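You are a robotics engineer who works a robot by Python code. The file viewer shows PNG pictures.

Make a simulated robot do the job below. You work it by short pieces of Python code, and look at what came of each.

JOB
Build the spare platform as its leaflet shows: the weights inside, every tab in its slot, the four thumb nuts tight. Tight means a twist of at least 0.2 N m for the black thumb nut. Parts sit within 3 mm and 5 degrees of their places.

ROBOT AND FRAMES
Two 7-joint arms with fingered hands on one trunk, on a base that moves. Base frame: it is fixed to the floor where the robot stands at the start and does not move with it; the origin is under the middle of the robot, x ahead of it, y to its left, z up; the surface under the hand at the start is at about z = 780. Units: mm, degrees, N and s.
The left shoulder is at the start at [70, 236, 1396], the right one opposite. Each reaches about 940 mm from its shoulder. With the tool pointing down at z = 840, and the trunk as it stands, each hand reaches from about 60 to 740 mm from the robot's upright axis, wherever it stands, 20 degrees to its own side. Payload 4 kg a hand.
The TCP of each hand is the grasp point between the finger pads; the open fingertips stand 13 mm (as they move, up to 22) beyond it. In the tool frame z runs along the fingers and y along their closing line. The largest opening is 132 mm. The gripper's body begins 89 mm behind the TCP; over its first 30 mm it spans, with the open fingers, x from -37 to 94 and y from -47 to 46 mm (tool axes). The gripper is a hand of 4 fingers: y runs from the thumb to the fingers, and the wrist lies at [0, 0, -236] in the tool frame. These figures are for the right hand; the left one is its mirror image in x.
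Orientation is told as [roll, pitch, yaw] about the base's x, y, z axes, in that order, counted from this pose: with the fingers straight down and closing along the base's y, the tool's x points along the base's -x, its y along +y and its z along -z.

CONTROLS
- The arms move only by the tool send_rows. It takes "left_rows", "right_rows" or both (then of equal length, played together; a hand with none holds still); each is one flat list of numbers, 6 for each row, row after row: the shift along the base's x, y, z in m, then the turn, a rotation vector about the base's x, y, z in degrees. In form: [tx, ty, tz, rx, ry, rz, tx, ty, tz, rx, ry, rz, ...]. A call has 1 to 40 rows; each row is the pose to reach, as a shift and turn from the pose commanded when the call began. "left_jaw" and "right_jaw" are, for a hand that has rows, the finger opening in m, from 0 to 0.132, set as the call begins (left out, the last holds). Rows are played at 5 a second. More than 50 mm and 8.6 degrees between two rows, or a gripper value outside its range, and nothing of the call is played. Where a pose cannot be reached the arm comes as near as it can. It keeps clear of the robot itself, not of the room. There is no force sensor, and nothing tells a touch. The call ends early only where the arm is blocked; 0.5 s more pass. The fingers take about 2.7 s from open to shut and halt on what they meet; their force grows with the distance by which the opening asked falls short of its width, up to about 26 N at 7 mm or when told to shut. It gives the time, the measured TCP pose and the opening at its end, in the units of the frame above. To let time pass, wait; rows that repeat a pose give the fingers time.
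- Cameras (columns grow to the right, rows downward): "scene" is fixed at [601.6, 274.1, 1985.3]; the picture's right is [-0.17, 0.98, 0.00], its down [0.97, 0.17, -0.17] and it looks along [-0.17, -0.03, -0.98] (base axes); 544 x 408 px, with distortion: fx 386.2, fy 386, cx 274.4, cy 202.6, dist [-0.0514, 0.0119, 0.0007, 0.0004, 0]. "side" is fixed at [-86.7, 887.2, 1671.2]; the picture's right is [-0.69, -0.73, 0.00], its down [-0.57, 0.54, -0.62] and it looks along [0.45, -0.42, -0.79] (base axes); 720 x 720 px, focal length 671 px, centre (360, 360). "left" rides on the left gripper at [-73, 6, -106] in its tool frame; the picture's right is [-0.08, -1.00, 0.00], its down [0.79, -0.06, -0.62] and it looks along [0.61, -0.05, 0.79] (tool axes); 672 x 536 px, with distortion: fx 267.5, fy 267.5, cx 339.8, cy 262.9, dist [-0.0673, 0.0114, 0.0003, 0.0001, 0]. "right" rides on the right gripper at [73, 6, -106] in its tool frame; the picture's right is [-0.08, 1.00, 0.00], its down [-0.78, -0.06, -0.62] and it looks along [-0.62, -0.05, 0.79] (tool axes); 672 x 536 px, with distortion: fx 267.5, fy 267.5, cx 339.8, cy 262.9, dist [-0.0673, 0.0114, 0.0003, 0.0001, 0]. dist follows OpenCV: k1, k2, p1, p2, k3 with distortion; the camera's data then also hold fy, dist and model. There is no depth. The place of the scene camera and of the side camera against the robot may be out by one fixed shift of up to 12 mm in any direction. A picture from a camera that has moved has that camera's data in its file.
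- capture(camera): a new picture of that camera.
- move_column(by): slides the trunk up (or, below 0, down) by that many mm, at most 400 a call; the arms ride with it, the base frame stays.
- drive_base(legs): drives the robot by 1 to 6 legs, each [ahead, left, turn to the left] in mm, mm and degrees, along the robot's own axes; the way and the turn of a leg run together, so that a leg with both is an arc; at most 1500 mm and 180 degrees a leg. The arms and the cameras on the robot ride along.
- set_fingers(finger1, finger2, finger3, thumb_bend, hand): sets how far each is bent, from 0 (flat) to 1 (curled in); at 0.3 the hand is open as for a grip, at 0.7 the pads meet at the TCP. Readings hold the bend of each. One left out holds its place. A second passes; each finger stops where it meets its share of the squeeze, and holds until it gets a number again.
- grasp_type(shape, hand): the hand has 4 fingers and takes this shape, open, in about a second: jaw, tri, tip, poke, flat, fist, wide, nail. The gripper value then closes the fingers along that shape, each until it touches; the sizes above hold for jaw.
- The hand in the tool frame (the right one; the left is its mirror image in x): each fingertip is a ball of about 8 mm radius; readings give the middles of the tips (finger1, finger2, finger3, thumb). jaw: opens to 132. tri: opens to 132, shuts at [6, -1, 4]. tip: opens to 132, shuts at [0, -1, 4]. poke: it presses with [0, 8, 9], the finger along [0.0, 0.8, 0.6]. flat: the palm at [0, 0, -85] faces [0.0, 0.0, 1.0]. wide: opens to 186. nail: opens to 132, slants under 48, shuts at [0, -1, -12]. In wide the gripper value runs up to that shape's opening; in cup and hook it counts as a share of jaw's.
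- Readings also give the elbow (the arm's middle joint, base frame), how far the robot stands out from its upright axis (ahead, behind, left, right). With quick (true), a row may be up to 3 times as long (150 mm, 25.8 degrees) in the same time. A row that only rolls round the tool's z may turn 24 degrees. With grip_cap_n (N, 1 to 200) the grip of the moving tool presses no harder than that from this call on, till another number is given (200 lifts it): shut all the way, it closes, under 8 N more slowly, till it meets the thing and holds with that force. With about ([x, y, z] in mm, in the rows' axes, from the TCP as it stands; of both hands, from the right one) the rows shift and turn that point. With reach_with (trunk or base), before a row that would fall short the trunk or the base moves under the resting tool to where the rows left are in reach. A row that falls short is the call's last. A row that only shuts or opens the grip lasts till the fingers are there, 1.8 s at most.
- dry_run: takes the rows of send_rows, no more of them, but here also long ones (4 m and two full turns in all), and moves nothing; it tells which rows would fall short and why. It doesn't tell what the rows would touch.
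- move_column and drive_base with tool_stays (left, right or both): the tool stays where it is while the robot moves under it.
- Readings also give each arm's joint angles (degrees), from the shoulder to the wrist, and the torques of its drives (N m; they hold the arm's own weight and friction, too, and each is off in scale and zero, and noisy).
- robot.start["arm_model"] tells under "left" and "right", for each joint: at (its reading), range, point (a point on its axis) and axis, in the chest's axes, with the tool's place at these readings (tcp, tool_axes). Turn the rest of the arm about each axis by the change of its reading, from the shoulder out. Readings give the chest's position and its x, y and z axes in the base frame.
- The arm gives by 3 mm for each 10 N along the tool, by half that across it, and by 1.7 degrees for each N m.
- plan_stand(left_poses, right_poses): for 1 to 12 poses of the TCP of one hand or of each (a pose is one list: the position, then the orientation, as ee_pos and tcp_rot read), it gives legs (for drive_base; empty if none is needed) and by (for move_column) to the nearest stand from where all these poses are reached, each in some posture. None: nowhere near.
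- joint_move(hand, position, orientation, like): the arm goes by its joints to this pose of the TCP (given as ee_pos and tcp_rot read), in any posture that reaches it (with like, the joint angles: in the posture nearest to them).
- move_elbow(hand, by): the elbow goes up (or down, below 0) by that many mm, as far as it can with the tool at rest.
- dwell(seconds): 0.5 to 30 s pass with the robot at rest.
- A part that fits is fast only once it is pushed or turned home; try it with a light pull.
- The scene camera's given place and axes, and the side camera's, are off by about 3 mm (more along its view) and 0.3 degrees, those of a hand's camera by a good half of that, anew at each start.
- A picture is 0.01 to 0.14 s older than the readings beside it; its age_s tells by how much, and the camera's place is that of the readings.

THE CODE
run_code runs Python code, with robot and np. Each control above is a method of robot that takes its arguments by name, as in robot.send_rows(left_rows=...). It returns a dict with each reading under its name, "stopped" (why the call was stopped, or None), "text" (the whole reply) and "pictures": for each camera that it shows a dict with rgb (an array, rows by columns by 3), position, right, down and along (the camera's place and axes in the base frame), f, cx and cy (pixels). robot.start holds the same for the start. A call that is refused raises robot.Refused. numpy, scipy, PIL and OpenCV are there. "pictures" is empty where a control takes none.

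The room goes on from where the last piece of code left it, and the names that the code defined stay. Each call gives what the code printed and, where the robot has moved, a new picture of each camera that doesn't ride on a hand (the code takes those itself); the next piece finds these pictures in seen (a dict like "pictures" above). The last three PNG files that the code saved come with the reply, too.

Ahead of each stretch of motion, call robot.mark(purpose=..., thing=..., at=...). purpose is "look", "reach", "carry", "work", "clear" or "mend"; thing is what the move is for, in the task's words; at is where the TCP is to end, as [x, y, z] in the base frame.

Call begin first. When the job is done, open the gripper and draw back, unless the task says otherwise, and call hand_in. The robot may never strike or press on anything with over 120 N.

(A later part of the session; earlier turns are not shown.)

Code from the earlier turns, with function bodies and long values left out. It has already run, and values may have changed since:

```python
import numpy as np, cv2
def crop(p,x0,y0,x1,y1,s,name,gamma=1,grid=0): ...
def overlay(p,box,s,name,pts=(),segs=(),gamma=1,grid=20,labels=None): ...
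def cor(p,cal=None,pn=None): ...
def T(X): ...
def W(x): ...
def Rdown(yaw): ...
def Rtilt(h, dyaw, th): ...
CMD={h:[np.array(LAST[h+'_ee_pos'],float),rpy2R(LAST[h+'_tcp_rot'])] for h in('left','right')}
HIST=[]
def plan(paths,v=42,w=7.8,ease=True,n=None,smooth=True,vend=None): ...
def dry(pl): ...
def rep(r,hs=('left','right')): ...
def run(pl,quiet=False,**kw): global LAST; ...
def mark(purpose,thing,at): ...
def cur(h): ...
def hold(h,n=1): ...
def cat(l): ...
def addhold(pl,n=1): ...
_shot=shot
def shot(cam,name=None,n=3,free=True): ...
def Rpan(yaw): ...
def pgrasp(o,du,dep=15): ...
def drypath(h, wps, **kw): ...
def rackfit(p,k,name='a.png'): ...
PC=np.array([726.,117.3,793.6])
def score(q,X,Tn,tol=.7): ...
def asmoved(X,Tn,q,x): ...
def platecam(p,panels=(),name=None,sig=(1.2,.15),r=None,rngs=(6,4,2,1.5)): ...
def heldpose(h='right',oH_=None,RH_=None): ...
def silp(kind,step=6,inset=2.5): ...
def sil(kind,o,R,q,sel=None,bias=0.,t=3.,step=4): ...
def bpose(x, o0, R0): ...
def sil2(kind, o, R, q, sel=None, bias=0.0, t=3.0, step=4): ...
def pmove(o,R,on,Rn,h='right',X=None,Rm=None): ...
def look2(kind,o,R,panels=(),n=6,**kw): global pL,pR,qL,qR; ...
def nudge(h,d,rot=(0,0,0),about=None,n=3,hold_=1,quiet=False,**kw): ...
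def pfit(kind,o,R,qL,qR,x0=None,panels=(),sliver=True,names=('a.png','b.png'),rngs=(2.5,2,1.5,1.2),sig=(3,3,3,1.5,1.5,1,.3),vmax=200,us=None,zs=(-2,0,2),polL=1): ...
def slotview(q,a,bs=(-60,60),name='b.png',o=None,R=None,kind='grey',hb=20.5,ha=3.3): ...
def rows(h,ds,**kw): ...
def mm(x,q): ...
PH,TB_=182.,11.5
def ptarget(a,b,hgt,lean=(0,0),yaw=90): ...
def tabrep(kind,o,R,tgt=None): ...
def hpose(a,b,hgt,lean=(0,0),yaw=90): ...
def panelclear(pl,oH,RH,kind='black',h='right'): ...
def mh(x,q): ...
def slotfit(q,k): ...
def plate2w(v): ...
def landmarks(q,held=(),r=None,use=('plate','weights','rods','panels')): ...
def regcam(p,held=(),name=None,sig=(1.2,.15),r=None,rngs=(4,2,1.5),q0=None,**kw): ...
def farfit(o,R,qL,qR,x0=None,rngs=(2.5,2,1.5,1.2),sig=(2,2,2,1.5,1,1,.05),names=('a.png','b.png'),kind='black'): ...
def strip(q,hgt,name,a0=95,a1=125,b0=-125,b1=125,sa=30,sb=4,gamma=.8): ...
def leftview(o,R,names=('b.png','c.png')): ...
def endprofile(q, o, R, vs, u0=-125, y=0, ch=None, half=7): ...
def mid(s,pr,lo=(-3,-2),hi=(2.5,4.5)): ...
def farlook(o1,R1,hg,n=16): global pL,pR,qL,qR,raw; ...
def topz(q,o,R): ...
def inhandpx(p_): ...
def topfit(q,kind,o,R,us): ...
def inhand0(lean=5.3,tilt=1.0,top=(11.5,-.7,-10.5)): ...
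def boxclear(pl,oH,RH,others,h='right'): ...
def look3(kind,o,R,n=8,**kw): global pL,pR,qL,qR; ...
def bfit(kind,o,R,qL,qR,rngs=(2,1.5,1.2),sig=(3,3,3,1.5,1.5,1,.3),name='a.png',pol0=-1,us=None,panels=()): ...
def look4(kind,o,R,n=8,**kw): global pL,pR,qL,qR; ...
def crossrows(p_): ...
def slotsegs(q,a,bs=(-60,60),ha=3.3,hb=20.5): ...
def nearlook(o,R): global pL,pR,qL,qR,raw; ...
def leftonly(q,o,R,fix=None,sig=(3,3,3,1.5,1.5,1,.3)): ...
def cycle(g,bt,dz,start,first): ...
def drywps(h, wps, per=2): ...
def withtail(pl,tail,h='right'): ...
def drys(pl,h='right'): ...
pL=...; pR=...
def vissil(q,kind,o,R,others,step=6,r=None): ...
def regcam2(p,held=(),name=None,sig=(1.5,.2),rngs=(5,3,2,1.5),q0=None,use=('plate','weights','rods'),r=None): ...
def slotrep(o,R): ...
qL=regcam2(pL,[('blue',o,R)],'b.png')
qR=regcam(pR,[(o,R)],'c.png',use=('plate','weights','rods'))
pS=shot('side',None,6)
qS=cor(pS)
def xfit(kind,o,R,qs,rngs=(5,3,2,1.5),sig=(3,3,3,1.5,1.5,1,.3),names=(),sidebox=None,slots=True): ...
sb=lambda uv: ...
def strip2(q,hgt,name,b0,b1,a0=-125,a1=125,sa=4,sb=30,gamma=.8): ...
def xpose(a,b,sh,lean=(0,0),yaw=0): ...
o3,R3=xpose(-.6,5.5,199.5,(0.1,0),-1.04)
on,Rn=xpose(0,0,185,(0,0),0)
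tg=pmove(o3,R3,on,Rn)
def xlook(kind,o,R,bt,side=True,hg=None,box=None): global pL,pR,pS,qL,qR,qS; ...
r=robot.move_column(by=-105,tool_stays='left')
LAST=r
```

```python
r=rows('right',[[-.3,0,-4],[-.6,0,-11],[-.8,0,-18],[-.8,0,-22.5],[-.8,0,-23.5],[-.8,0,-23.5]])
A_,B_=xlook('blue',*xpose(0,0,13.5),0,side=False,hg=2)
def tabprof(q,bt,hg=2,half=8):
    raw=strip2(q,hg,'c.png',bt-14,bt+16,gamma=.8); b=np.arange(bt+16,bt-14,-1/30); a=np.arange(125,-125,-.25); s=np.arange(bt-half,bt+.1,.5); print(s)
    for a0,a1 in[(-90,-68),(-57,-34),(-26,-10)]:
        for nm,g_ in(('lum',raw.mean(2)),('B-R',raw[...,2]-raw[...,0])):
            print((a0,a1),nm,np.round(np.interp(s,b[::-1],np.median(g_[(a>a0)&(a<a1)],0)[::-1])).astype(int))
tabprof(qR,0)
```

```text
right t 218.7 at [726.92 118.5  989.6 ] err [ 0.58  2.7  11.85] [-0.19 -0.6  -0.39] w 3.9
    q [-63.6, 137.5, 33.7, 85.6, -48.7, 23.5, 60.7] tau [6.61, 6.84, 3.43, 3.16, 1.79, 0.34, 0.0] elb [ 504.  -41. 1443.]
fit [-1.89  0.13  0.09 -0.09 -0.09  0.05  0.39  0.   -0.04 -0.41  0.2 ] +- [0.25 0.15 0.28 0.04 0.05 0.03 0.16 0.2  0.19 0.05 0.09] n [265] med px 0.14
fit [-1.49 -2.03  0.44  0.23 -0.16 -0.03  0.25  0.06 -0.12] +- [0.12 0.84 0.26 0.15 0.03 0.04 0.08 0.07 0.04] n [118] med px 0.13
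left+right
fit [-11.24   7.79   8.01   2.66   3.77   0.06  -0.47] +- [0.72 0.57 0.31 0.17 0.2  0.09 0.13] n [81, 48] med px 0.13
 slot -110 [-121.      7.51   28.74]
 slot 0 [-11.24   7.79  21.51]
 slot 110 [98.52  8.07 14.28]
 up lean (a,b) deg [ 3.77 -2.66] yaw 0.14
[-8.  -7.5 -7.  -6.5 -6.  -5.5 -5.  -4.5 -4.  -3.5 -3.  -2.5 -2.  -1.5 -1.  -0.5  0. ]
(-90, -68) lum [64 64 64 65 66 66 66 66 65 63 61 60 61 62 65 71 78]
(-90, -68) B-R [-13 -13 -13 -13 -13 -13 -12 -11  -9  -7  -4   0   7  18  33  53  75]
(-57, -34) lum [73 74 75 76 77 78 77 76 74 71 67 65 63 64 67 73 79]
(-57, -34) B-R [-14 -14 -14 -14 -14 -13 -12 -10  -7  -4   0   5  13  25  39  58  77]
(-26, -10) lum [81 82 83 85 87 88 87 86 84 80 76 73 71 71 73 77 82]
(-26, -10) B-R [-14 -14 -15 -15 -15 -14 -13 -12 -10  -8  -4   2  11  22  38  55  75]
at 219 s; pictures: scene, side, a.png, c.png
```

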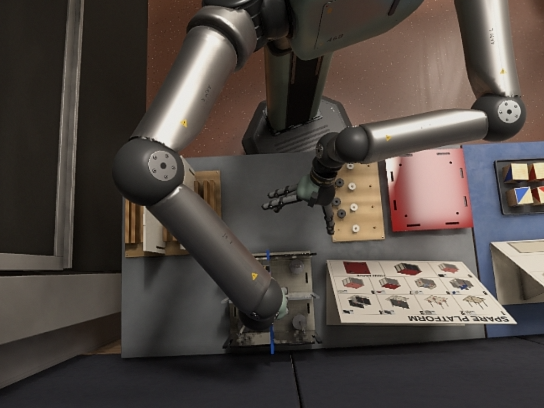

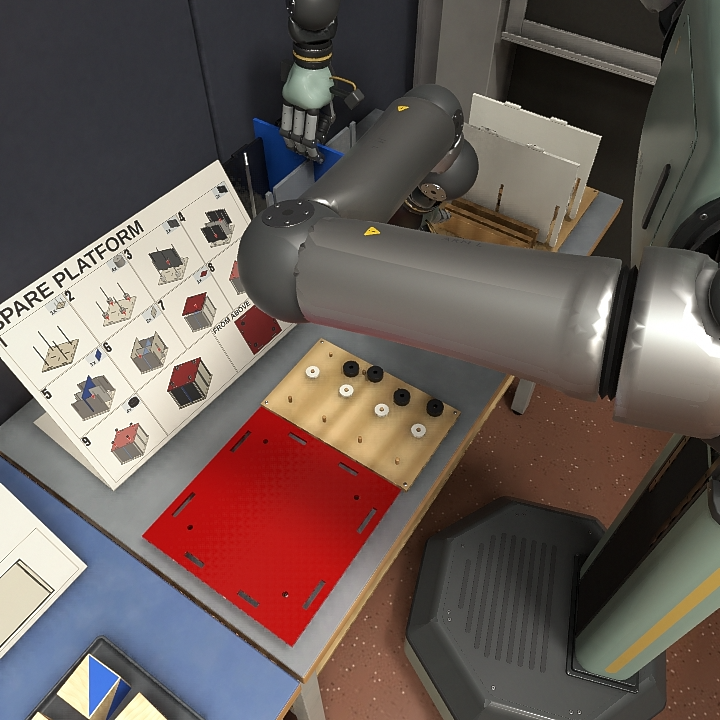

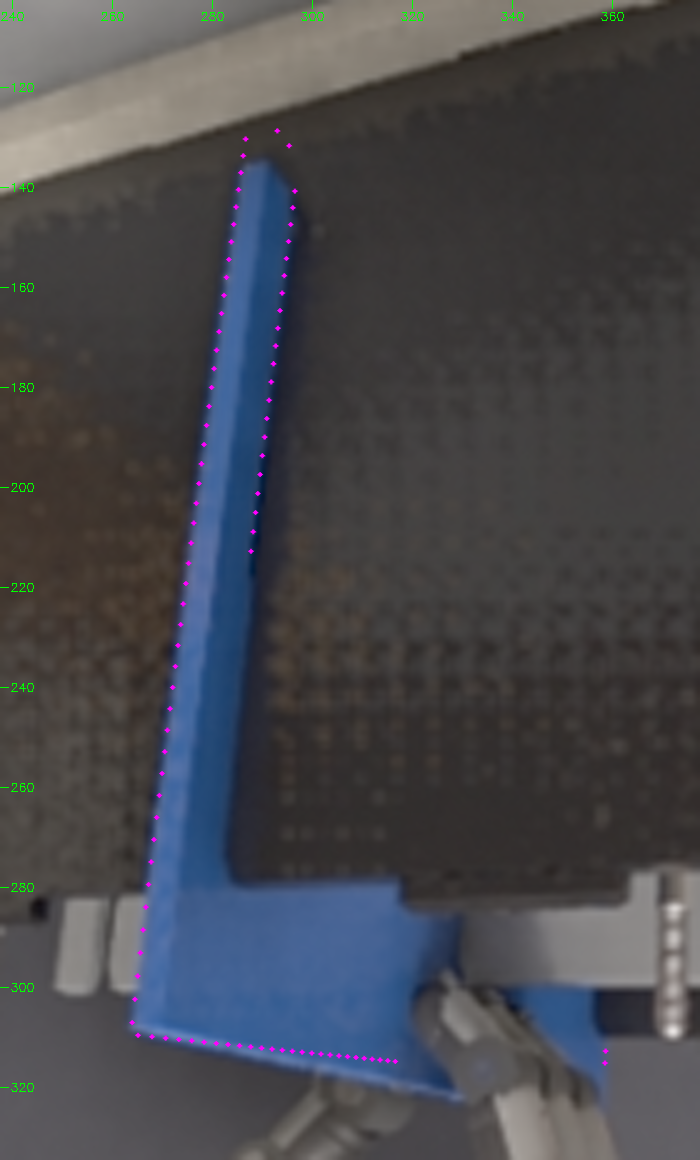

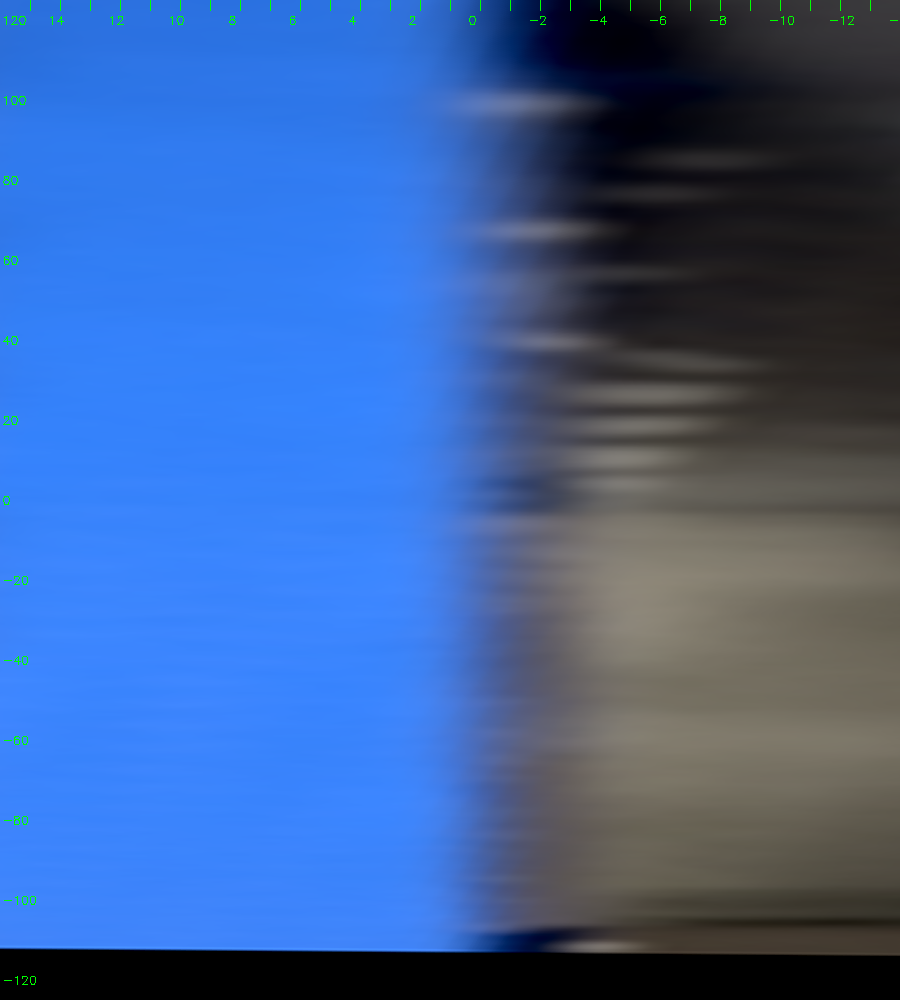

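```python
o_,R_=xpose(0,0,27)
qL=regcam2(pL,[('blue',o_,R_)],'c.png'); o4,R4=xfit('blue',o_,R_,[qL,qR],rngs=(4,2,1.5,1.5),names=('a.png',))
crop(pR,0,0,672,536,2,'b.png',.6)
for r_,c_ in HIST[-4:]: print(r_['right_joint torques'],r_['right_fingertips'])
```

```text
fit [-1.88  0.13  0.1  -0.09 -0.09  0.05  0.39 -0.   -0.04 -0.41  0.2 ] +- [0.25 0.15 0.28 0.04 0.05 0.03 0.16 0.2  0.19 0.05 0.09] n [264] med px 0.14
fit [ 0.95 -1.24  0.76 -0.08  0.12 -0.01  0.  ] +- [0.29 0.27 0.13 0.08 0.06 0.04 0.12] n [103, 51] med px 0.11
 slot -110 [-109.05   -1.21   27.99]
 slot 0 [ 0.95 -1.24 27.76]
 slot 110 [110.95  -1.26  27.52]
 up lean (a,b) deg [0.12 0.08] yaw -0.01
[20.4, 7.98, 7.35, -2.45, 0.37, 0.05, -0.03] [[22.6, 7.5, 5.3], [0.1, 5.2, 5.2], [-22.9, 6.7, 5.7], [0.1, -10.5, 2.3]]
[20.6, 6.74, 7.02, -2.98, 0.21, 0.05, 0.04] [[22.6, 7.5, 5.3], [0.1, 5.2, 5.2], [-22.9, 6.7, 5.7], [0.1, -10.5, 2.3]]
[20.27, 6.86, 6.93, -2.31, 0.43, 0.06, 0.06] [[22.6, 7.5, 5.3], [0.1, 5.2, 5.2], [-22.9, 6.7, 5.7], [0.1, -10.5, 2.3]]
[6.61, 6.84, 3.43, 3.16, 1.79, 0.34, 0.0] [[22.6, 7.5, 5.3], [0.2, 6.9, 4.9], [-23.2, 6.7, 5.2], [0.1, -10.4, 2.4]]
at 219 s; pictures: c.png, a.png, b.png
```

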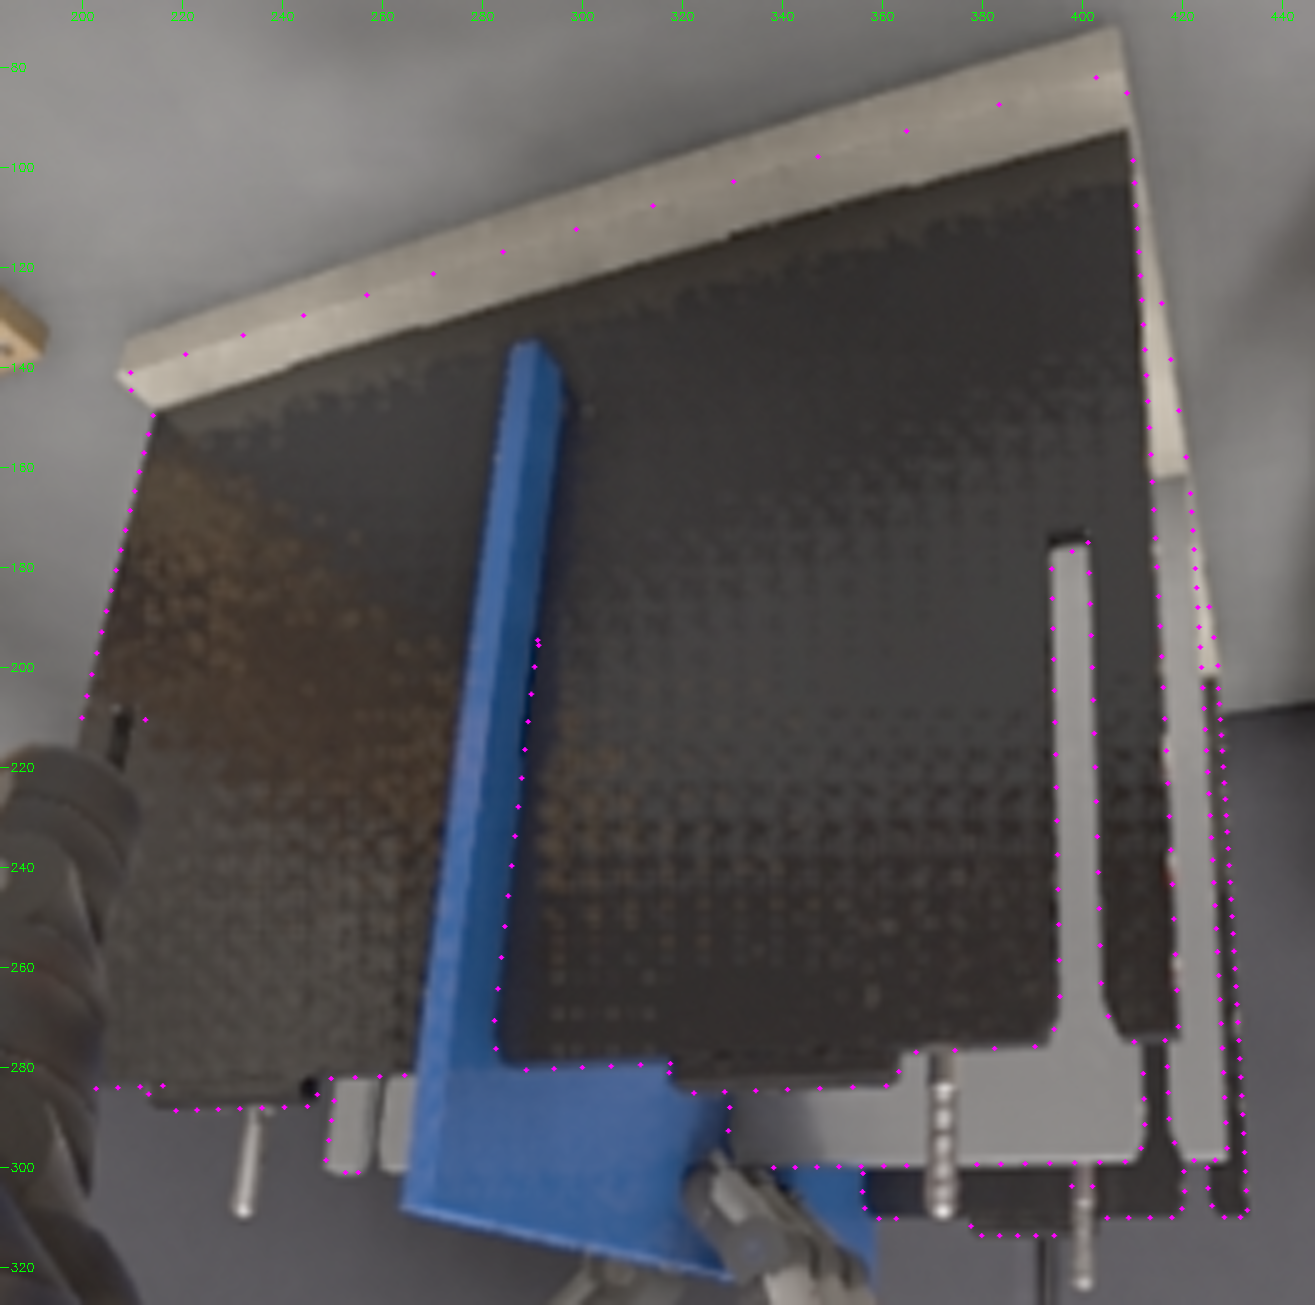

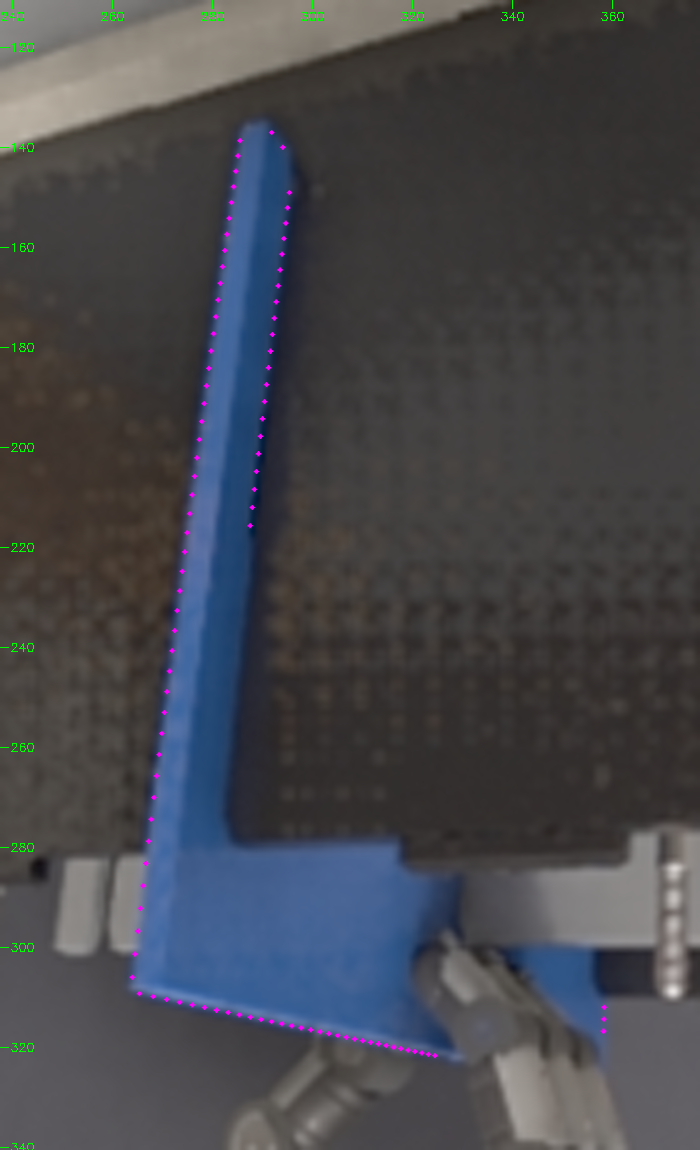

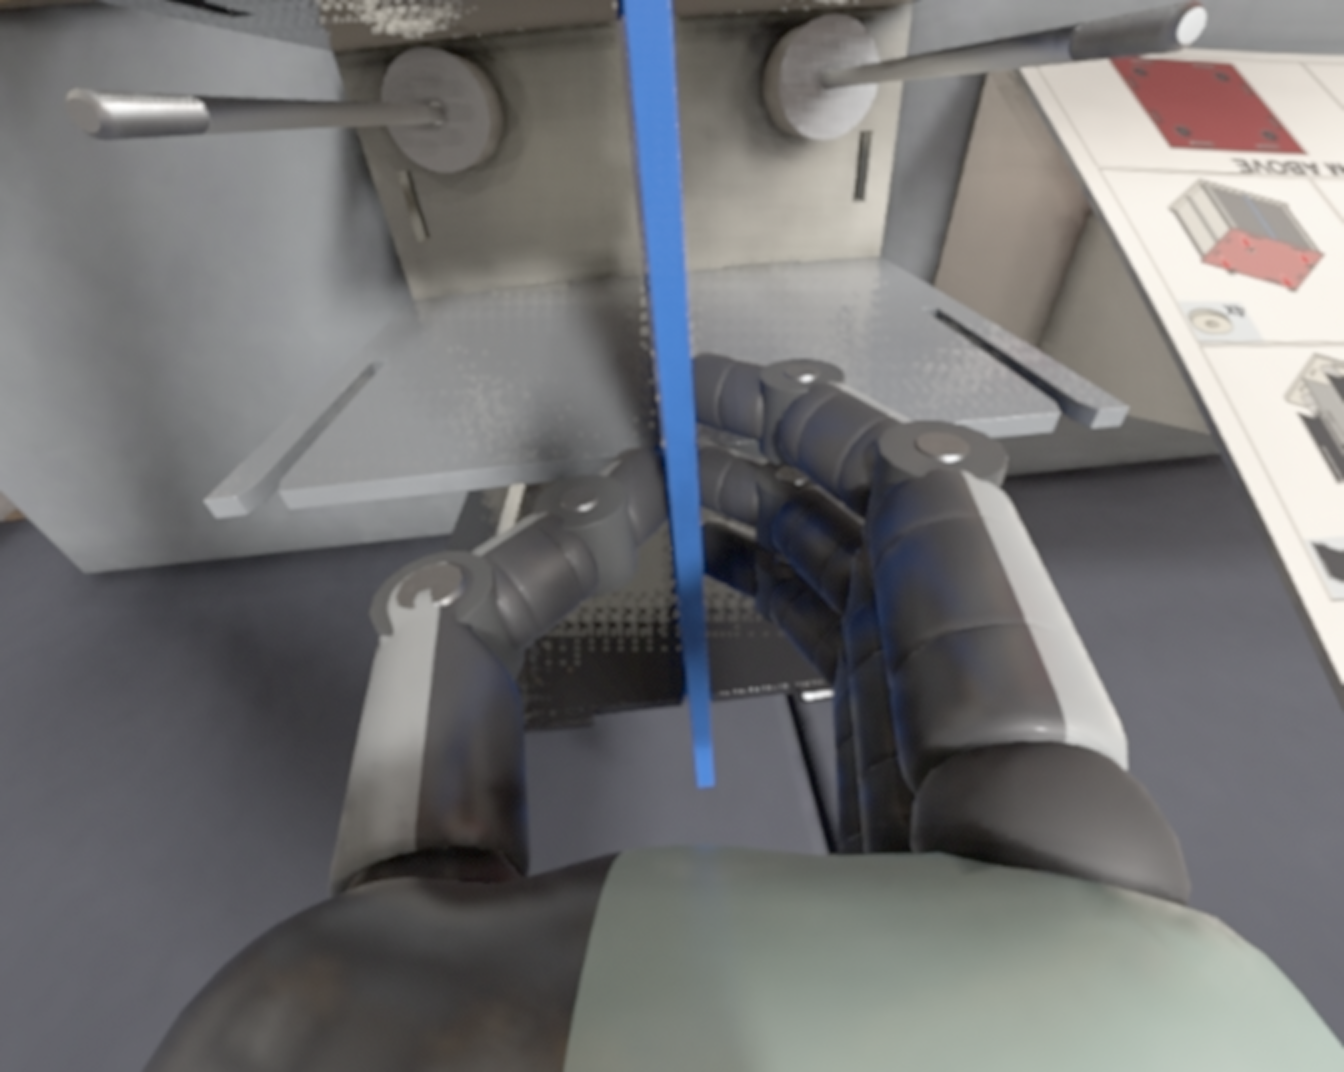

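```python
mark('mend','blue panel',cur('right')+[0,0,12])
r=rows('right',[[0,0,4],[0,0,9],[0,0,12.3],[0,0,12.3]])
def shoulder(kind='blue',bt=0,s0=27):
    global pL,qL
    pL=shot('left',None,3); q=dict(qL); q['rgb']=pL['rgb']; best=None
    for s in np.arange(-1,s0+3,.5):
        o,R=xpose(0,bt,s); us=np.linspace(-120,-30,20); X=o+np.c_[us,0*us-3,0*us+182]@R.T
        X2=o+np.array([[-125,y,0] for y in(-2,0,2)])@R.T
        sc=score(q,np.vstack([X,X2]),np.vstack([np.tile(R[:,0],(20,1)),np.tile(R[:,1],(3,1))]),.4)
        if best is None or sc>best[0]: best=(sc,s)
    return best
print(shoulder())
for cap in(3,1.8,1):
    r=run(hold('right',3),right_jaw=0,grip_cap_n=cap); s=shoulder(); print(cap,s)
    if s[1]<25: break
crop(pL,230,90,440,350,5,'a.png',.6,20)
```

```text
right t 219.7 at [724.63 118.81 991.8 ] err [-1.71  3.01  1.75] [ 0.   -0.2  -0.19] w 3.7
    q [-62.8, 137.1, 33.6, 86.6, -48.9, 23.6, 60.9] tau [19.28, 6.38, 6.74, -1.49, 0.58, 0.22, 0.04] elb [ 502.  -43. 1444.]
(np.float64(160.0), np.float64(28.5))
right t 220.8 at [724.62 119.22 992.  ] err [-1.72  3.43  1.95] [ 0.2  -0.3  -0.19] w 2.0
    q [-62.7, 137.0, 33.6, 86.7, -48.9, 23.6, 60.9] tau [17.75, 6.92, 6.2, -0.76, 0.48, 0.42, 0.03] elb [ 498.  -44. 1445.]
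3 (np.float64(163.20086159016617), np.float64(26.0))
right t 221.5 at [724.55 119.34 992.1 ] err [-1.79  3.54  2.05] [ 0.2  -0.3  -0.19] w 2.0
    q [-62.7, 137.0, 33.6, 86.7, -48.9, 23.6, 60.9] tau [17.8, 6.68, 6.29, -1.07, 0.53, 0.28, -0.03] elb [ 498.  -44. 1445.]
1.8 (np.float64(172.85584504035378), np.float64(26.0))
right t 222.2 at [724.59 119.54 992.2 ] err [-1.75  3.74  2.15] [ 0.2  -0.3  -0.19] w 2.1
    q [-62.7, 137.0, 33.6, 86.7, -48.9, 23.6, 60.9] tau [17.74, 6.73, 5.64, -1.09, 0.26, 0.35, 0.01] elb [ 498.  -44. 1445.]
1 (np.float64(172.5116123638083), np.float64(26.0))
at 222 s; pictures: scene, side, a.png
```

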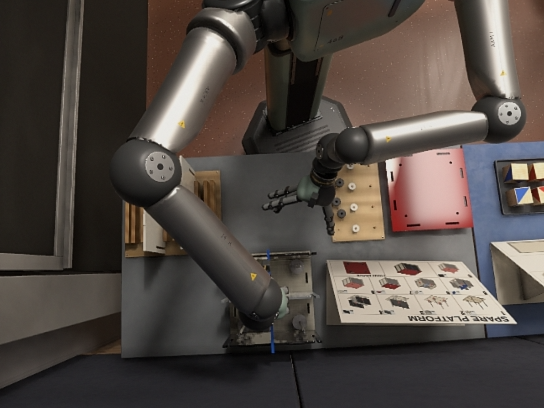

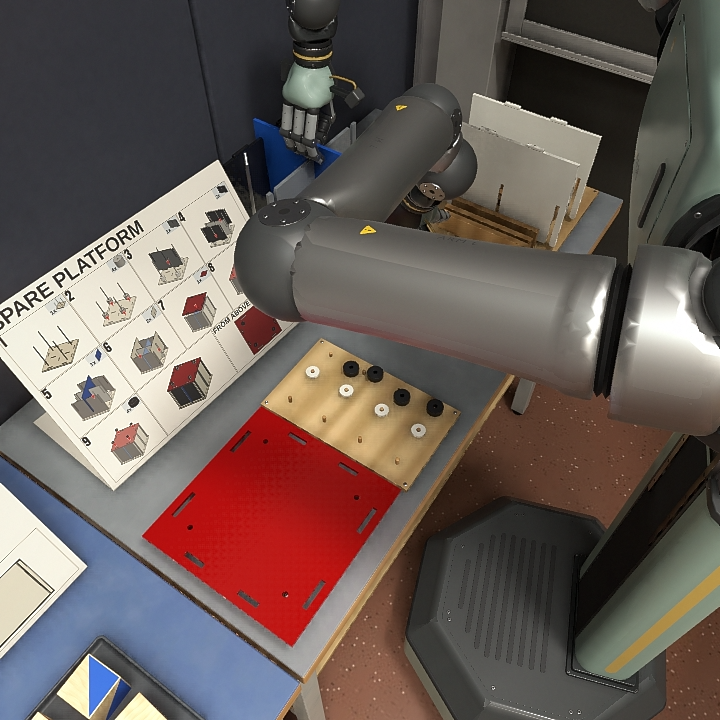

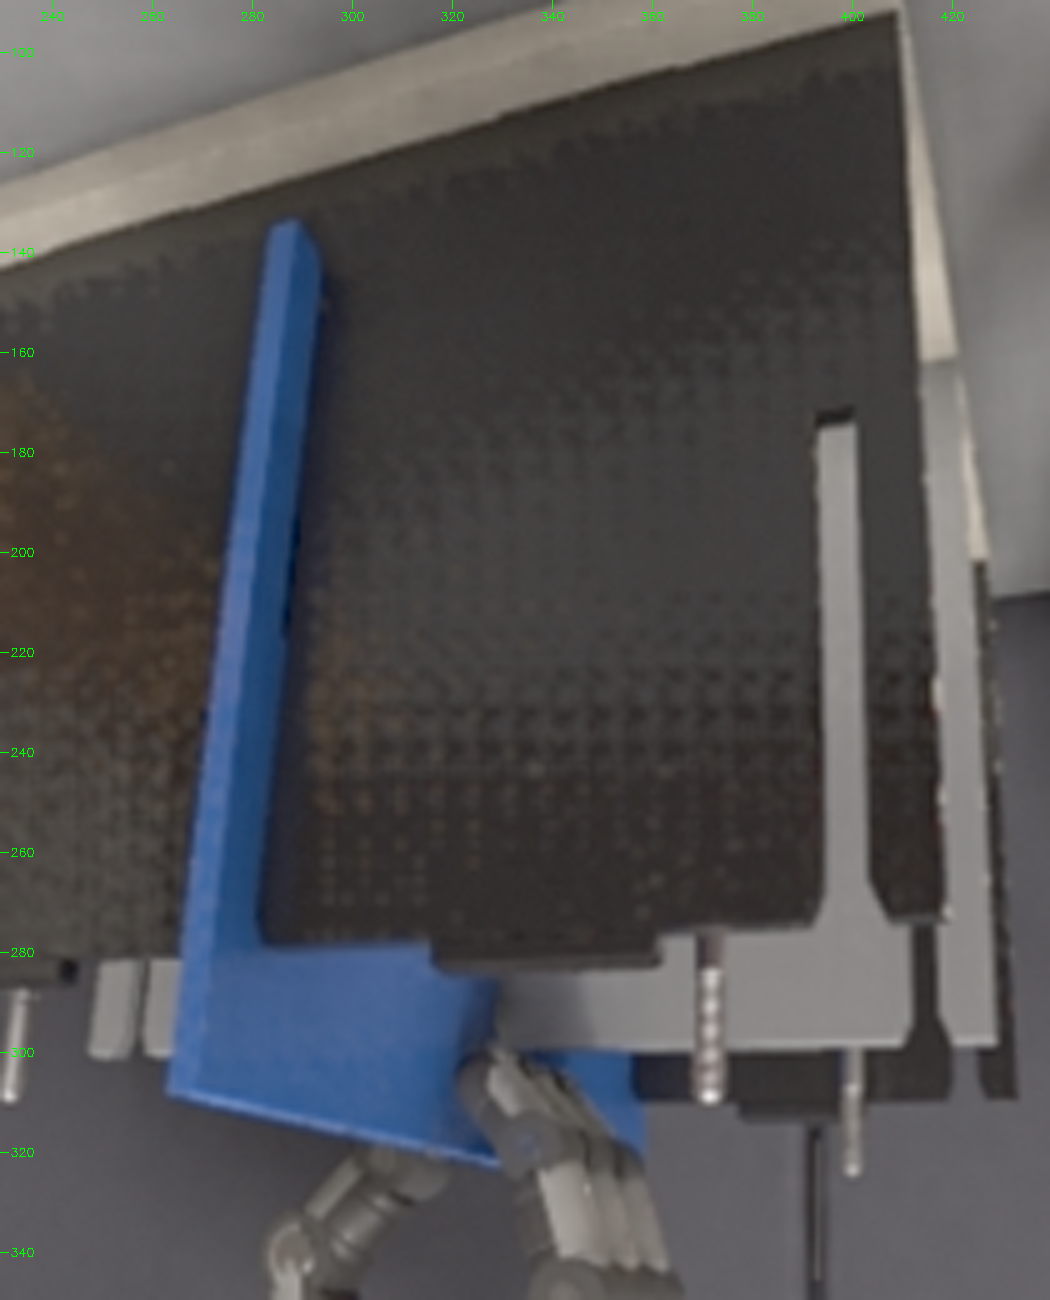

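```python
import inspect
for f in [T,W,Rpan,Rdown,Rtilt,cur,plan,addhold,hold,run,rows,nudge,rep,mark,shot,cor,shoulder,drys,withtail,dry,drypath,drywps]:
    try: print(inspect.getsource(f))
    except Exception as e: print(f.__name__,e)
```

```text
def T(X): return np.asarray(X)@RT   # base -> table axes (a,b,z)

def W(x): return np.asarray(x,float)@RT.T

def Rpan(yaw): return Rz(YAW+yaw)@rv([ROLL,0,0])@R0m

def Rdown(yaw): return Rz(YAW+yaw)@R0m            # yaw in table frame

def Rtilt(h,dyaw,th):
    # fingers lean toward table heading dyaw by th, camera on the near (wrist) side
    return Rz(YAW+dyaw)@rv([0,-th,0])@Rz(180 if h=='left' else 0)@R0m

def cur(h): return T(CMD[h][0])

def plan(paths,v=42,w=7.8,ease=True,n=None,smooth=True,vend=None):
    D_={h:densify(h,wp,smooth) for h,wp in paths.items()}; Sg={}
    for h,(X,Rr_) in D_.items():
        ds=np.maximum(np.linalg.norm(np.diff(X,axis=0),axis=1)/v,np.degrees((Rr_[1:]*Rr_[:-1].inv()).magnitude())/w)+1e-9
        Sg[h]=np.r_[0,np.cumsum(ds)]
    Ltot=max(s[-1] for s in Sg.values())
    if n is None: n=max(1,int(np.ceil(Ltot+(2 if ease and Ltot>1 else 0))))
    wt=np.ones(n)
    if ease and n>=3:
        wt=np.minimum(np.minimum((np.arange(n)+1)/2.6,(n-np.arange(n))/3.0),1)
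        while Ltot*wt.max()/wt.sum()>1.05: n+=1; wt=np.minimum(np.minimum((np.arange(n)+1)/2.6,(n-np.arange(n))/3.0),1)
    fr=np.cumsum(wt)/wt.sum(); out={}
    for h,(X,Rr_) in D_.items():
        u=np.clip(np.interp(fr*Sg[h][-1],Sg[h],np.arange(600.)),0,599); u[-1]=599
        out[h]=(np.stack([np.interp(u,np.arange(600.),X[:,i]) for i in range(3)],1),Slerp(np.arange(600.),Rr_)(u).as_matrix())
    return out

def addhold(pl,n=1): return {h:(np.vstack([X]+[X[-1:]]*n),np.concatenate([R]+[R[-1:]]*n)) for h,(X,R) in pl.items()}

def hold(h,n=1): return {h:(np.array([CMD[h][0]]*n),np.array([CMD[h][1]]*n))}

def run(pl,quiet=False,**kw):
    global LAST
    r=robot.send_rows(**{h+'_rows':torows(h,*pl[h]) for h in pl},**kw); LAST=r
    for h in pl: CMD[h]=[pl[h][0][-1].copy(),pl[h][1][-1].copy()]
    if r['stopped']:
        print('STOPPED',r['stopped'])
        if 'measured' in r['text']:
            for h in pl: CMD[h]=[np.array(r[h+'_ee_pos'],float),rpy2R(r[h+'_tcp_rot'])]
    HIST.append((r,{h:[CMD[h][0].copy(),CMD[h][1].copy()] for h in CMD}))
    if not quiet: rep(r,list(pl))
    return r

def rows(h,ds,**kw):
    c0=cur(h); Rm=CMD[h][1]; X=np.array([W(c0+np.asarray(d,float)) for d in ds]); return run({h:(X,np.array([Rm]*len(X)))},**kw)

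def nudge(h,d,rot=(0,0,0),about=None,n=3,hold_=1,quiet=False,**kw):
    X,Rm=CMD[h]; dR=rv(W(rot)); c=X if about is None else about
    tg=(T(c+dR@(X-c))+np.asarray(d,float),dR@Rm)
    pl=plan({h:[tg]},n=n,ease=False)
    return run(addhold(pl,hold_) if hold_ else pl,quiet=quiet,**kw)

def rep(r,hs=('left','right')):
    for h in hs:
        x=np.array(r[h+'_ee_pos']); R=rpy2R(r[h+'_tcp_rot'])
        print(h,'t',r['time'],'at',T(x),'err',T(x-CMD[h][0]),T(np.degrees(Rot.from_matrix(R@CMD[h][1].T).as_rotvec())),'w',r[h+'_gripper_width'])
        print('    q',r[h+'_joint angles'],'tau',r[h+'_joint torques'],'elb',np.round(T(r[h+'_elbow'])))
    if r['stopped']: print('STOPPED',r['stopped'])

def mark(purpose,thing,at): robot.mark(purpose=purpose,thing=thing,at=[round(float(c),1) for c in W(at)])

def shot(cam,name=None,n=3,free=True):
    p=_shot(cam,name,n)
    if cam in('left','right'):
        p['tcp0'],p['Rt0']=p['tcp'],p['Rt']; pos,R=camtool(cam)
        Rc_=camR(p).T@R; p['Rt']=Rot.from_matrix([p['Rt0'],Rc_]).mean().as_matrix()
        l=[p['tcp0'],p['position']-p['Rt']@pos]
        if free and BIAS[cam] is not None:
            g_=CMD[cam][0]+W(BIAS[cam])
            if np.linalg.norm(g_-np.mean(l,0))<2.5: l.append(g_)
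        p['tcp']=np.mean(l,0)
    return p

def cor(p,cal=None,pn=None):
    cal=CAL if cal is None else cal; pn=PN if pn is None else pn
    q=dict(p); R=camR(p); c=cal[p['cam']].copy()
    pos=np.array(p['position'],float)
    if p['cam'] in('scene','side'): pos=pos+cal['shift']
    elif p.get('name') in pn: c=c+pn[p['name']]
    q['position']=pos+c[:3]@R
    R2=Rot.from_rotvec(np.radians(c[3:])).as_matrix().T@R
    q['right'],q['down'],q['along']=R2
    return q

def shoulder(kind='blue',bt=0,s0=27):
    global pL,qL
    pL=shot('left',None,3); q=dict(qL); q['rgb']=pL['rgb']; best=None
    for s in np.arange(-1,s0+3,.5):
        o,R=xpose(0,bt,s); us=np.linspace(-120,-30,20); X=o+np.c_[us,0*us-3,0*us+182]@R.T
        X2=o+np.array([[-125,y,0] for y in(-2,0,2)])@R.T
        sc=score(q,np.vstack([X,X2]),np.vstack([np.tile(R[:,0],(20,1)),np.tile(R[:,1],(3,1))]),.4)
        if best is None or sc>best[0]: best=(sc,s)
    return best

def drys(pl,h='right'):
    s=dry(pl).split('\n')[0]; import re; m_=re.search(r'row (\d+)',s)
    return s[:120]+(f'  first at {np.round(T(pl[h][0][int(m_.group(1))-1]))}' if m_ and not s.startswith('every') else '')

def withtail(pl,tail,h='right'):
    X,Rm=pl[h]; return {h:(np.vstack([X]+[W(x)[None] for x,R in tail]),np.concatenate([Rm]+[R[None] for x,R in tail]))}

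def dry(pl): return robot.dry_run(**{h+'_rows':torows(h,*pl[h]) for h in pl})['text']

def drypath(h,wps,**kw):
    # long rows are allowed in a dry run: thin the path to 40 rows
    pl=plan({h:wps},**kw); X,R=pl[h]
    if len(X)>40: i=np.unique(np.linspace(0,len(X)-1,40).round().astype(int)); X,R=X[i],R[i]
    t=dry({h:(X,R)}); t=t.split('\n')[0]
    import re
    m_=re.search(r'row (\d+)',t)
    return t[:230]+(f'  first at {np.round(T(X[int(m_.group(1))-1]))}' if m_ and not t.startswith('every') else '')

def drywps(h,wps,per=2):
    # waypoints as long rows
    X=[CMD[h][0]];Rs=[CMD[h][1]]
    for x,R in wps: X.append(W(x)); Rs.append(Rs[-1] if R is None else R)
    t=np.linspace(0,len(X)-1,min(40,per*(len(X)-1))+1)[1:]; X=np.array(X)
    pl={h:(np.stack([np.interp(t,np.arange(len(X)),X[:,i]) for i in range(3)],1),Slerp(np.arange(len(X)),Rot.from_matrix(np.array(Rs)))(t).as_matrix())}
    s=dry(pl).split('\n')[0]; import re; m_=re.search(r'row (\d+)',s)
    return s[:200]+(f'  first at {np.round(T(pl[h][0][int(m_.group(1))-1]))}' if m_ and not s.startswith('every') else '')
at 222 s; pictures: none, as the robot has not moved
```

```python
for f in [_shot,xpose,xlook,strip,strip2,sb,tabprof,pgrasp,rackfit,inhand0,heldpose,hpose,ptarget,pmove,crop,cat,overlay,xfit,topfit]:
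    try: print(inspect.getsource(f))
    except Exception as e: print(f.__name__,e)
print(shoulder())
pS=shot('side'); pR=shot('right')
from PIL import Image
Image.fromarray(pL['rgb']).save('L.png'); Image.fromarray(pS['rgb']).save('S.png'); Image.fromarray(pR['rgb']).save('R.png')
rep(LAST)
```

```text
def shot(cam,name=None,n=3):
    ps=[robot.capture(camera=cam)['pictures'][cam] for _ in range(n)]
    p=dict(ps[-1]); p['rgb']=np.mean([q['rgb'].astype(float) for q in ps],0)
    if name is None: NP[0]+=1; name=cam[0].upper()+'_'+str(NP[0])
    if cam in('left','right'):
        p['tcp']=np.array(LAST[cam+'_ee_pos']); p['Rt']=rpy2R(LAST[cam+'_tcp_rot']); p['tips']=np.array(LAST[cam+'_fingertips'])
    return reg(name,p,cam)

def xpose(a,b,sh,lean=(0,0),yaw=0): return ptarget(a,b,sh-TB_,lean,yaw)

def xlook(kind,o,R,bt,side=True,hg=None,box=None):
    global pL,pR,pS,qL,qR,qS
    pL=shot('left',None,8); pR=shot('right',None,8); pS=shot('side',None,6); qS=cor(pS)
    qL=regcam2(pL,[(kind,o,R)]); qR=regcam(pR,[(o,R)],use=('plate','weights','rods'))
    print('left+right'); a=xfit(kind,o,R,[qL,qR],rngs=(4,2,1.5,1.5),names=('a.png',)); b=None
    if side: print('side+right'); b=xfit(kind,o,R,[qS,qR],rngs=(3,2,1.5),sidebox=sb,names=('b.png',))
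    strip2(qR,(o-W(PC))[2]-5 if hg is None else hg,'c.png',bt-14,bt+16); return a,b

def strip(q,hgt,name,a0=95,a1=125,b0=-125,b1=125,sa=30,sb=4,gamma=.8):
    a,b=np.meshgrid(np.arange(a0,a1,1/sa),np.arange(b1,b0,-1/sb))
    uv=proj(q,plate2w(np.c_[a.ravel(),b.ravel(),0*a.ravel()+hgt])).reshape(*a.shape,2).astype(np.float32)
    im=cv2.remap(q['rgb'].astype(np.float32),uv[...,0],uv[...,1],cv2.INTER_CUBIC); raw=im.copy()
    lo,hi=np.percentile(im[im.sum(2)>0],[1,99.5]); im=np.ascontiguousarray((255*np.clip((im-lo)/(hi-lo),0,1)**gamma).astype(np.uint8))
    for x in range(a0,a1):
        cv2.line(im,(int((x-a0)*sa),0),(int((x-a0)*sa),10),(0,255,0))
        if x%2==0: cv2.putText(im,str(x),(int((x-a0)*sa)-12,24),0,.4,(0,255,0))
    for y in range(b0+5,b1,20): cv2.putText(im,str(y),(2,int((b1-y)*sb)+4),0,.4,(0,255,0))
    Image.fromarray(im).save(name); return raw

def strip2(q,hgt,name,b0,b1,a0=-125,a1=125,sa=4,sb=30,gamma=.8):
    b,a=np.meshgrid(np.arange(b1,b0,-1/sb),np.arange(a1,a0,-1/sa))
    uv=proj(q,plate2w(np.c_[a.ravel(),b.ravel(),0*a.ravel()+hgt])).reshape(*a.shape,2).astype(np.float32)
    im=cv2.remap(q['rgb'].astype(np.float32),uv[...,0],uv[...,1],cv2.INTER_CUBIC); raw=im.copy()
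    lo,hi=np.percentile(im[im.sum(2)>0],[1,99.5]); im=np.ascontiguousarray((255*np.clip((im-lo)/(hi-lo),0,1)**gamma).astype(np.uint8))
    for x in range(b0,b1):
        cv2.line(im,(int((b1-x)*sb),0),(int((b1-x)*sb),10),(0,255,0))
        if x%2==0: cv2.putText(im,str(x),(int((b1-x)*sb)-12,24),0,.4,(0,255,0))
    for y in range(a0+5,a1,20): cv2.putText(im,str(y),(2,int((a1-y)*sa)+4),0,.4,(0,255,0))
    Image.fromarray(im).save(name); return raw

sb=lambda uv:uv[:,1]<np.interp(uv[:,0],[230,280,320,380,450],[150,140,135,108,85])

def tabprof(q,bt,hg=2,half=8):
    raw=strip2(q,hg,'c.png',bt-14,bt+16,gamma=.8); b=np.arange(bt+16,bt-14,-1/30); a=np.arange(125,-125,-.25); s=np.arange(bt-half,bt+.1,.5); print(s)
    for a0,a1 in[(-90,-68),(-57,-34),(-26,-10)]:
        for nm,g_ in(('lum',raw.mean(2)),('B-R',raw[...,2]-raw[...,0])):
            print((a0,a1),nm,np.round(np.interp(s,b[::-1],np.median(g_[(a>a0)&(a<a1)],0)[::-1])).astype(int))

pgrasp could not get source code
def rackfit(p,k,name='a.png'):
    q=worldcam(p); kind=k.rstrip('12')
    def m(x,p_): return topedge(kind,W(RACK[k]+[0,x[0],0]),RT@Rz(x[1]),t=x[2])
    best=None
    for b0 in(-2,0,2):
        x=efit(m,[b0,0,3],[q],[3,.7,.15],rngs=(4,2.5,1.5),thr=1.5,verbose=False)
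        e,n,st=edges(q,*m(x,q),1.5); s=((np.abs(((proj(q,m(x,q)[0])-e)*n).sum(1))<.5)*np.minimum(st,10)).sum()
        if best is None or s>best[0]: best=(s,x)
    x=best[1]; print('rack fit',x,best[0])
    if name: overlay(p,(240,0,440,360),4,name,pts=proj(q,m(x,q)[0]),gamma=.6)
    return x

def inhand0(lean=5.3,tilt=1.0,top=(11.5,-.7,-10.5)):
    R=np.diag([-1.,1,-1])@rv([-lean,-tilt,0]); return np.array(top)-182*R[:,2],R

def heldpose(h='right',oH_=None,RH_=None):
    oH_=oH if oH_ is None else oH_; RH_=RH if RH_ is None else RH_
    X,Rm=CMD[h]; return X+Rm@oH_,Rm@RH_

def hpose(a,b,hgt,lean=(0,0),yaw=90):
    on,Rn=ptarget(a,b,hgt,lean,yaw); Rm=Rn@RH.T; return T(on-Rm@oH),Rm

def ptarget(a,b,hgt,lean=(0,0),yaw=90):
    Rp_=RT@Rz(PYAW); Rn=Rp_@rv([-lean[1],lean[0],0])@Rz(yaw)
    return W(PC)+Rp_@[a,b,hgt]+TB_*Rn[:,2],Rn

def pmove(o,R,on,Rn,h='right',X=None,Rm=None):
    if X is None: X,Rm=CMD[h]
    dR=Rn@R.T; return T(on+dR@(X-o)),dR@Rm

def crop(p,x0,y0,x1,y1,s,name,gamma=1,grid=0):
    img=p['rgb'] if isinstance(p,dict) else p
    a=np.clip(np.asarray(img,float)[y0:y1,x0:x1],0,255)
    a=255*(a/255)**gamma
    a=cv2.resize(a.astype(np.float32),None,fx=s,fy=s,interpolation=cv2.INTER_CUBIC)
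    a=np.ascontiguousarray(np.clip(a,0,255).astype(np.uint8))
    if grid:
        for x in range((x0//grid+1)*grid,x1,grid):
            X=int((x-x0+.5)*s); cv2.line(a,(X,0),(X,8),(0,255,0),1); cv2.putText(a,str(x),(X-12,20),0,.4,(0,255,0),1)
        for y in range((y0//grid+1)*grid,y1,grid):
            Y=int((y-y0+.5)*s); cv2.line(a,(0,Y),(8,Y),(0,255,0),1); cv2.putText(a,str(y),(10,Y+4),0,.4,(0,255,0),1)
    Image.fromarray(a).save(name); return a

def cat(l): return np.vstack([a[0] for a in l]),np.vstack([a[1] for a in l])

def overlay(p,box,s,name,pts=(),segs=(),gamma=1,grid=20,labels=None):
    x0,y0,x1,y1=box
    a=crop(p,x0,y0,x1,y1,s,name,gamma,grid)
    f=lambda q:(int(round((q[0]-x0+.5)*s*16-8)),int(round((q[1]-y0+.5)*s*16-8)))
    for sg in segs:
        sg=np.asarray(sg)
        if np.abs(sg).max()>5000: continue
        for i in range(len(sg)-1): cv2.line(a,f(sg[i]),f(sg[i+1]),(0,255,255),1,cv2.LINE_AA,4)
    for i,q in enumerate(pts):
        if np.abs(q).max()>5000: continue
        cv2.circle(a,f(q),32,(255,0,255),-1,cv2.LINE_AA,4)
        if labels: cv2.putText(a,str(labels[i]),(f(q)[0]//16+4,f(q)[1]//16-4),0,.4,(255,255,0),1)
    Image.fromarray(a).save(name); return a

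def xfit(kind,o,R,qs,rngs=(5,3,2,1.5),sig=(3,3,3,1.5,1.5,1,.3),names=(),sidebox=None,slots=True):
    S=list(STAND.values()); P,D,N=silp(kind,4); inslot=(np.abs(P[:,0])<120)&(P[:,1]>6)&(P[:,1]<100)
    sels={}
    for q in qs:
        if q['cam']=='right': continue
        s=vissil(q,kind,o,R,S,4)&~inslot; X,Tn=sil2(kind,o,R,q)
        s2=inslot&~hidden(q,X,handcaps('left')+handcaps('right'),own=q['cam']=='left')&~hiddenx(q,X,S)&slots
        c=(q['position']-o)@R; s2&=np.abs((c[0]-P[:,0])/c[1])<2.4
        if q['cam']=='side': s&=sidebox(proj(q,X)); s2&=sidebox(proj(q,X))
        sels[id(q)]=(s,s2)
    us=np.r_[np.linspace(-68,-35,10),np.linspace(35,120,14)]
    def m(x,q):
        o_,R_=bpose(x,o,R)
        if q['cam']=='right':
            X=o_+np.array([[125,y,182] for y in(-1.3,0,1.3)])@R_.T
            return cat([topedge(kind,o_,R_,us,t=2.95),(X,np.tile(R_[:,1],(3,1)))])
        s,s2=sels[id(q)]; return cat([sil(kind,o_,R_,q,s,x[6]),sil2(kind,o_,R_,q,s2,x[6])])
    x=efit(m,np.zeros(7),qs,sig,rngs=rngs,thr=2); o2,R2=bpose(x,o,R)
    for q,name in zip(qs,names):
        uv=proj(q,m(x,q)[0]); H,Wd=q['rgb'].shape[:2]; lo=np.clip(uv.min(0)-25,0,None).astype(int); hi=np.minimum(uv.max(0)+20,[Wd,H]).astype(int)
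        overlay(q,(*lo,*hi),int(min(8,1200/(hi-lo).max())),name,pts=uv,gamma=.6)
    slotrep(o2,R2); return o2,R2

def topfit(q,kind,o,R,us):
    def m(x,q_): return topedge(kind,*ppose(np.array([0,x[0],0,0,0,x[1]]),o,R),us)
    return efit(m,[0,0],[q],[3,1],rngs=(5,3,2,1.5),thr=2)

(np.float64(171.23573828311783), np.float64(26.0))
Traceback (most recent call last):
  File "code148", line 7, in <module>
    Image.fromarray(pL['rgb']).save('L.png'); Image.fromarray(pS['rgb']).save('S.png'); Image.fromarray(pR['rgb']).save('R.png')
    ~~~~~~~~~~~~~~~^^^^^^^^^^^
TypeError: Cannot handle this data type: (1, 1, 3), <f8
at 222 s; pictures: none, as the robot has not moved
```

```python
def save(p,name,s=1.5,gamma=.8): 
    H,Wd=p['rgb'].shape[:2]; crop(p,0,0,Wd,H,s,name,gamma,grid=50)
save(pL,'L.png'); save(pS,'S.png'); save(pR,'R.png')
rep(LAST)
```

```text
left t 222.2 at [528.37 214.57 985.2 ] err [-0.63  3.57  0.2 ] [-0.12 -0.06 -0.06] w 132.1
    q [79.5, -6.0, -97.9, 100.7, -64.6, -41.9, 53.3] tau [16.14, -1.99, 9.19, 1.81, 0.65, -0.45, -0.02] elb [ 380.  578. 1281.]
right t 222.2 at [724.59 119.54 992.2 ] err [-1.75  3.74  2.15] [ 0.2  -0.3  -0.19] w 2.1
    q [-62.7, 137.0, 33.6, 86.7, -48.9, 23.6, 60.9] tau [17.74, 6.73, 5.64, -1.09, 0.26, 0.35, 0.01] elb [ 498.  -44. 1445.]
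at 222 s; pictures: L.png, S.png, R.png
```

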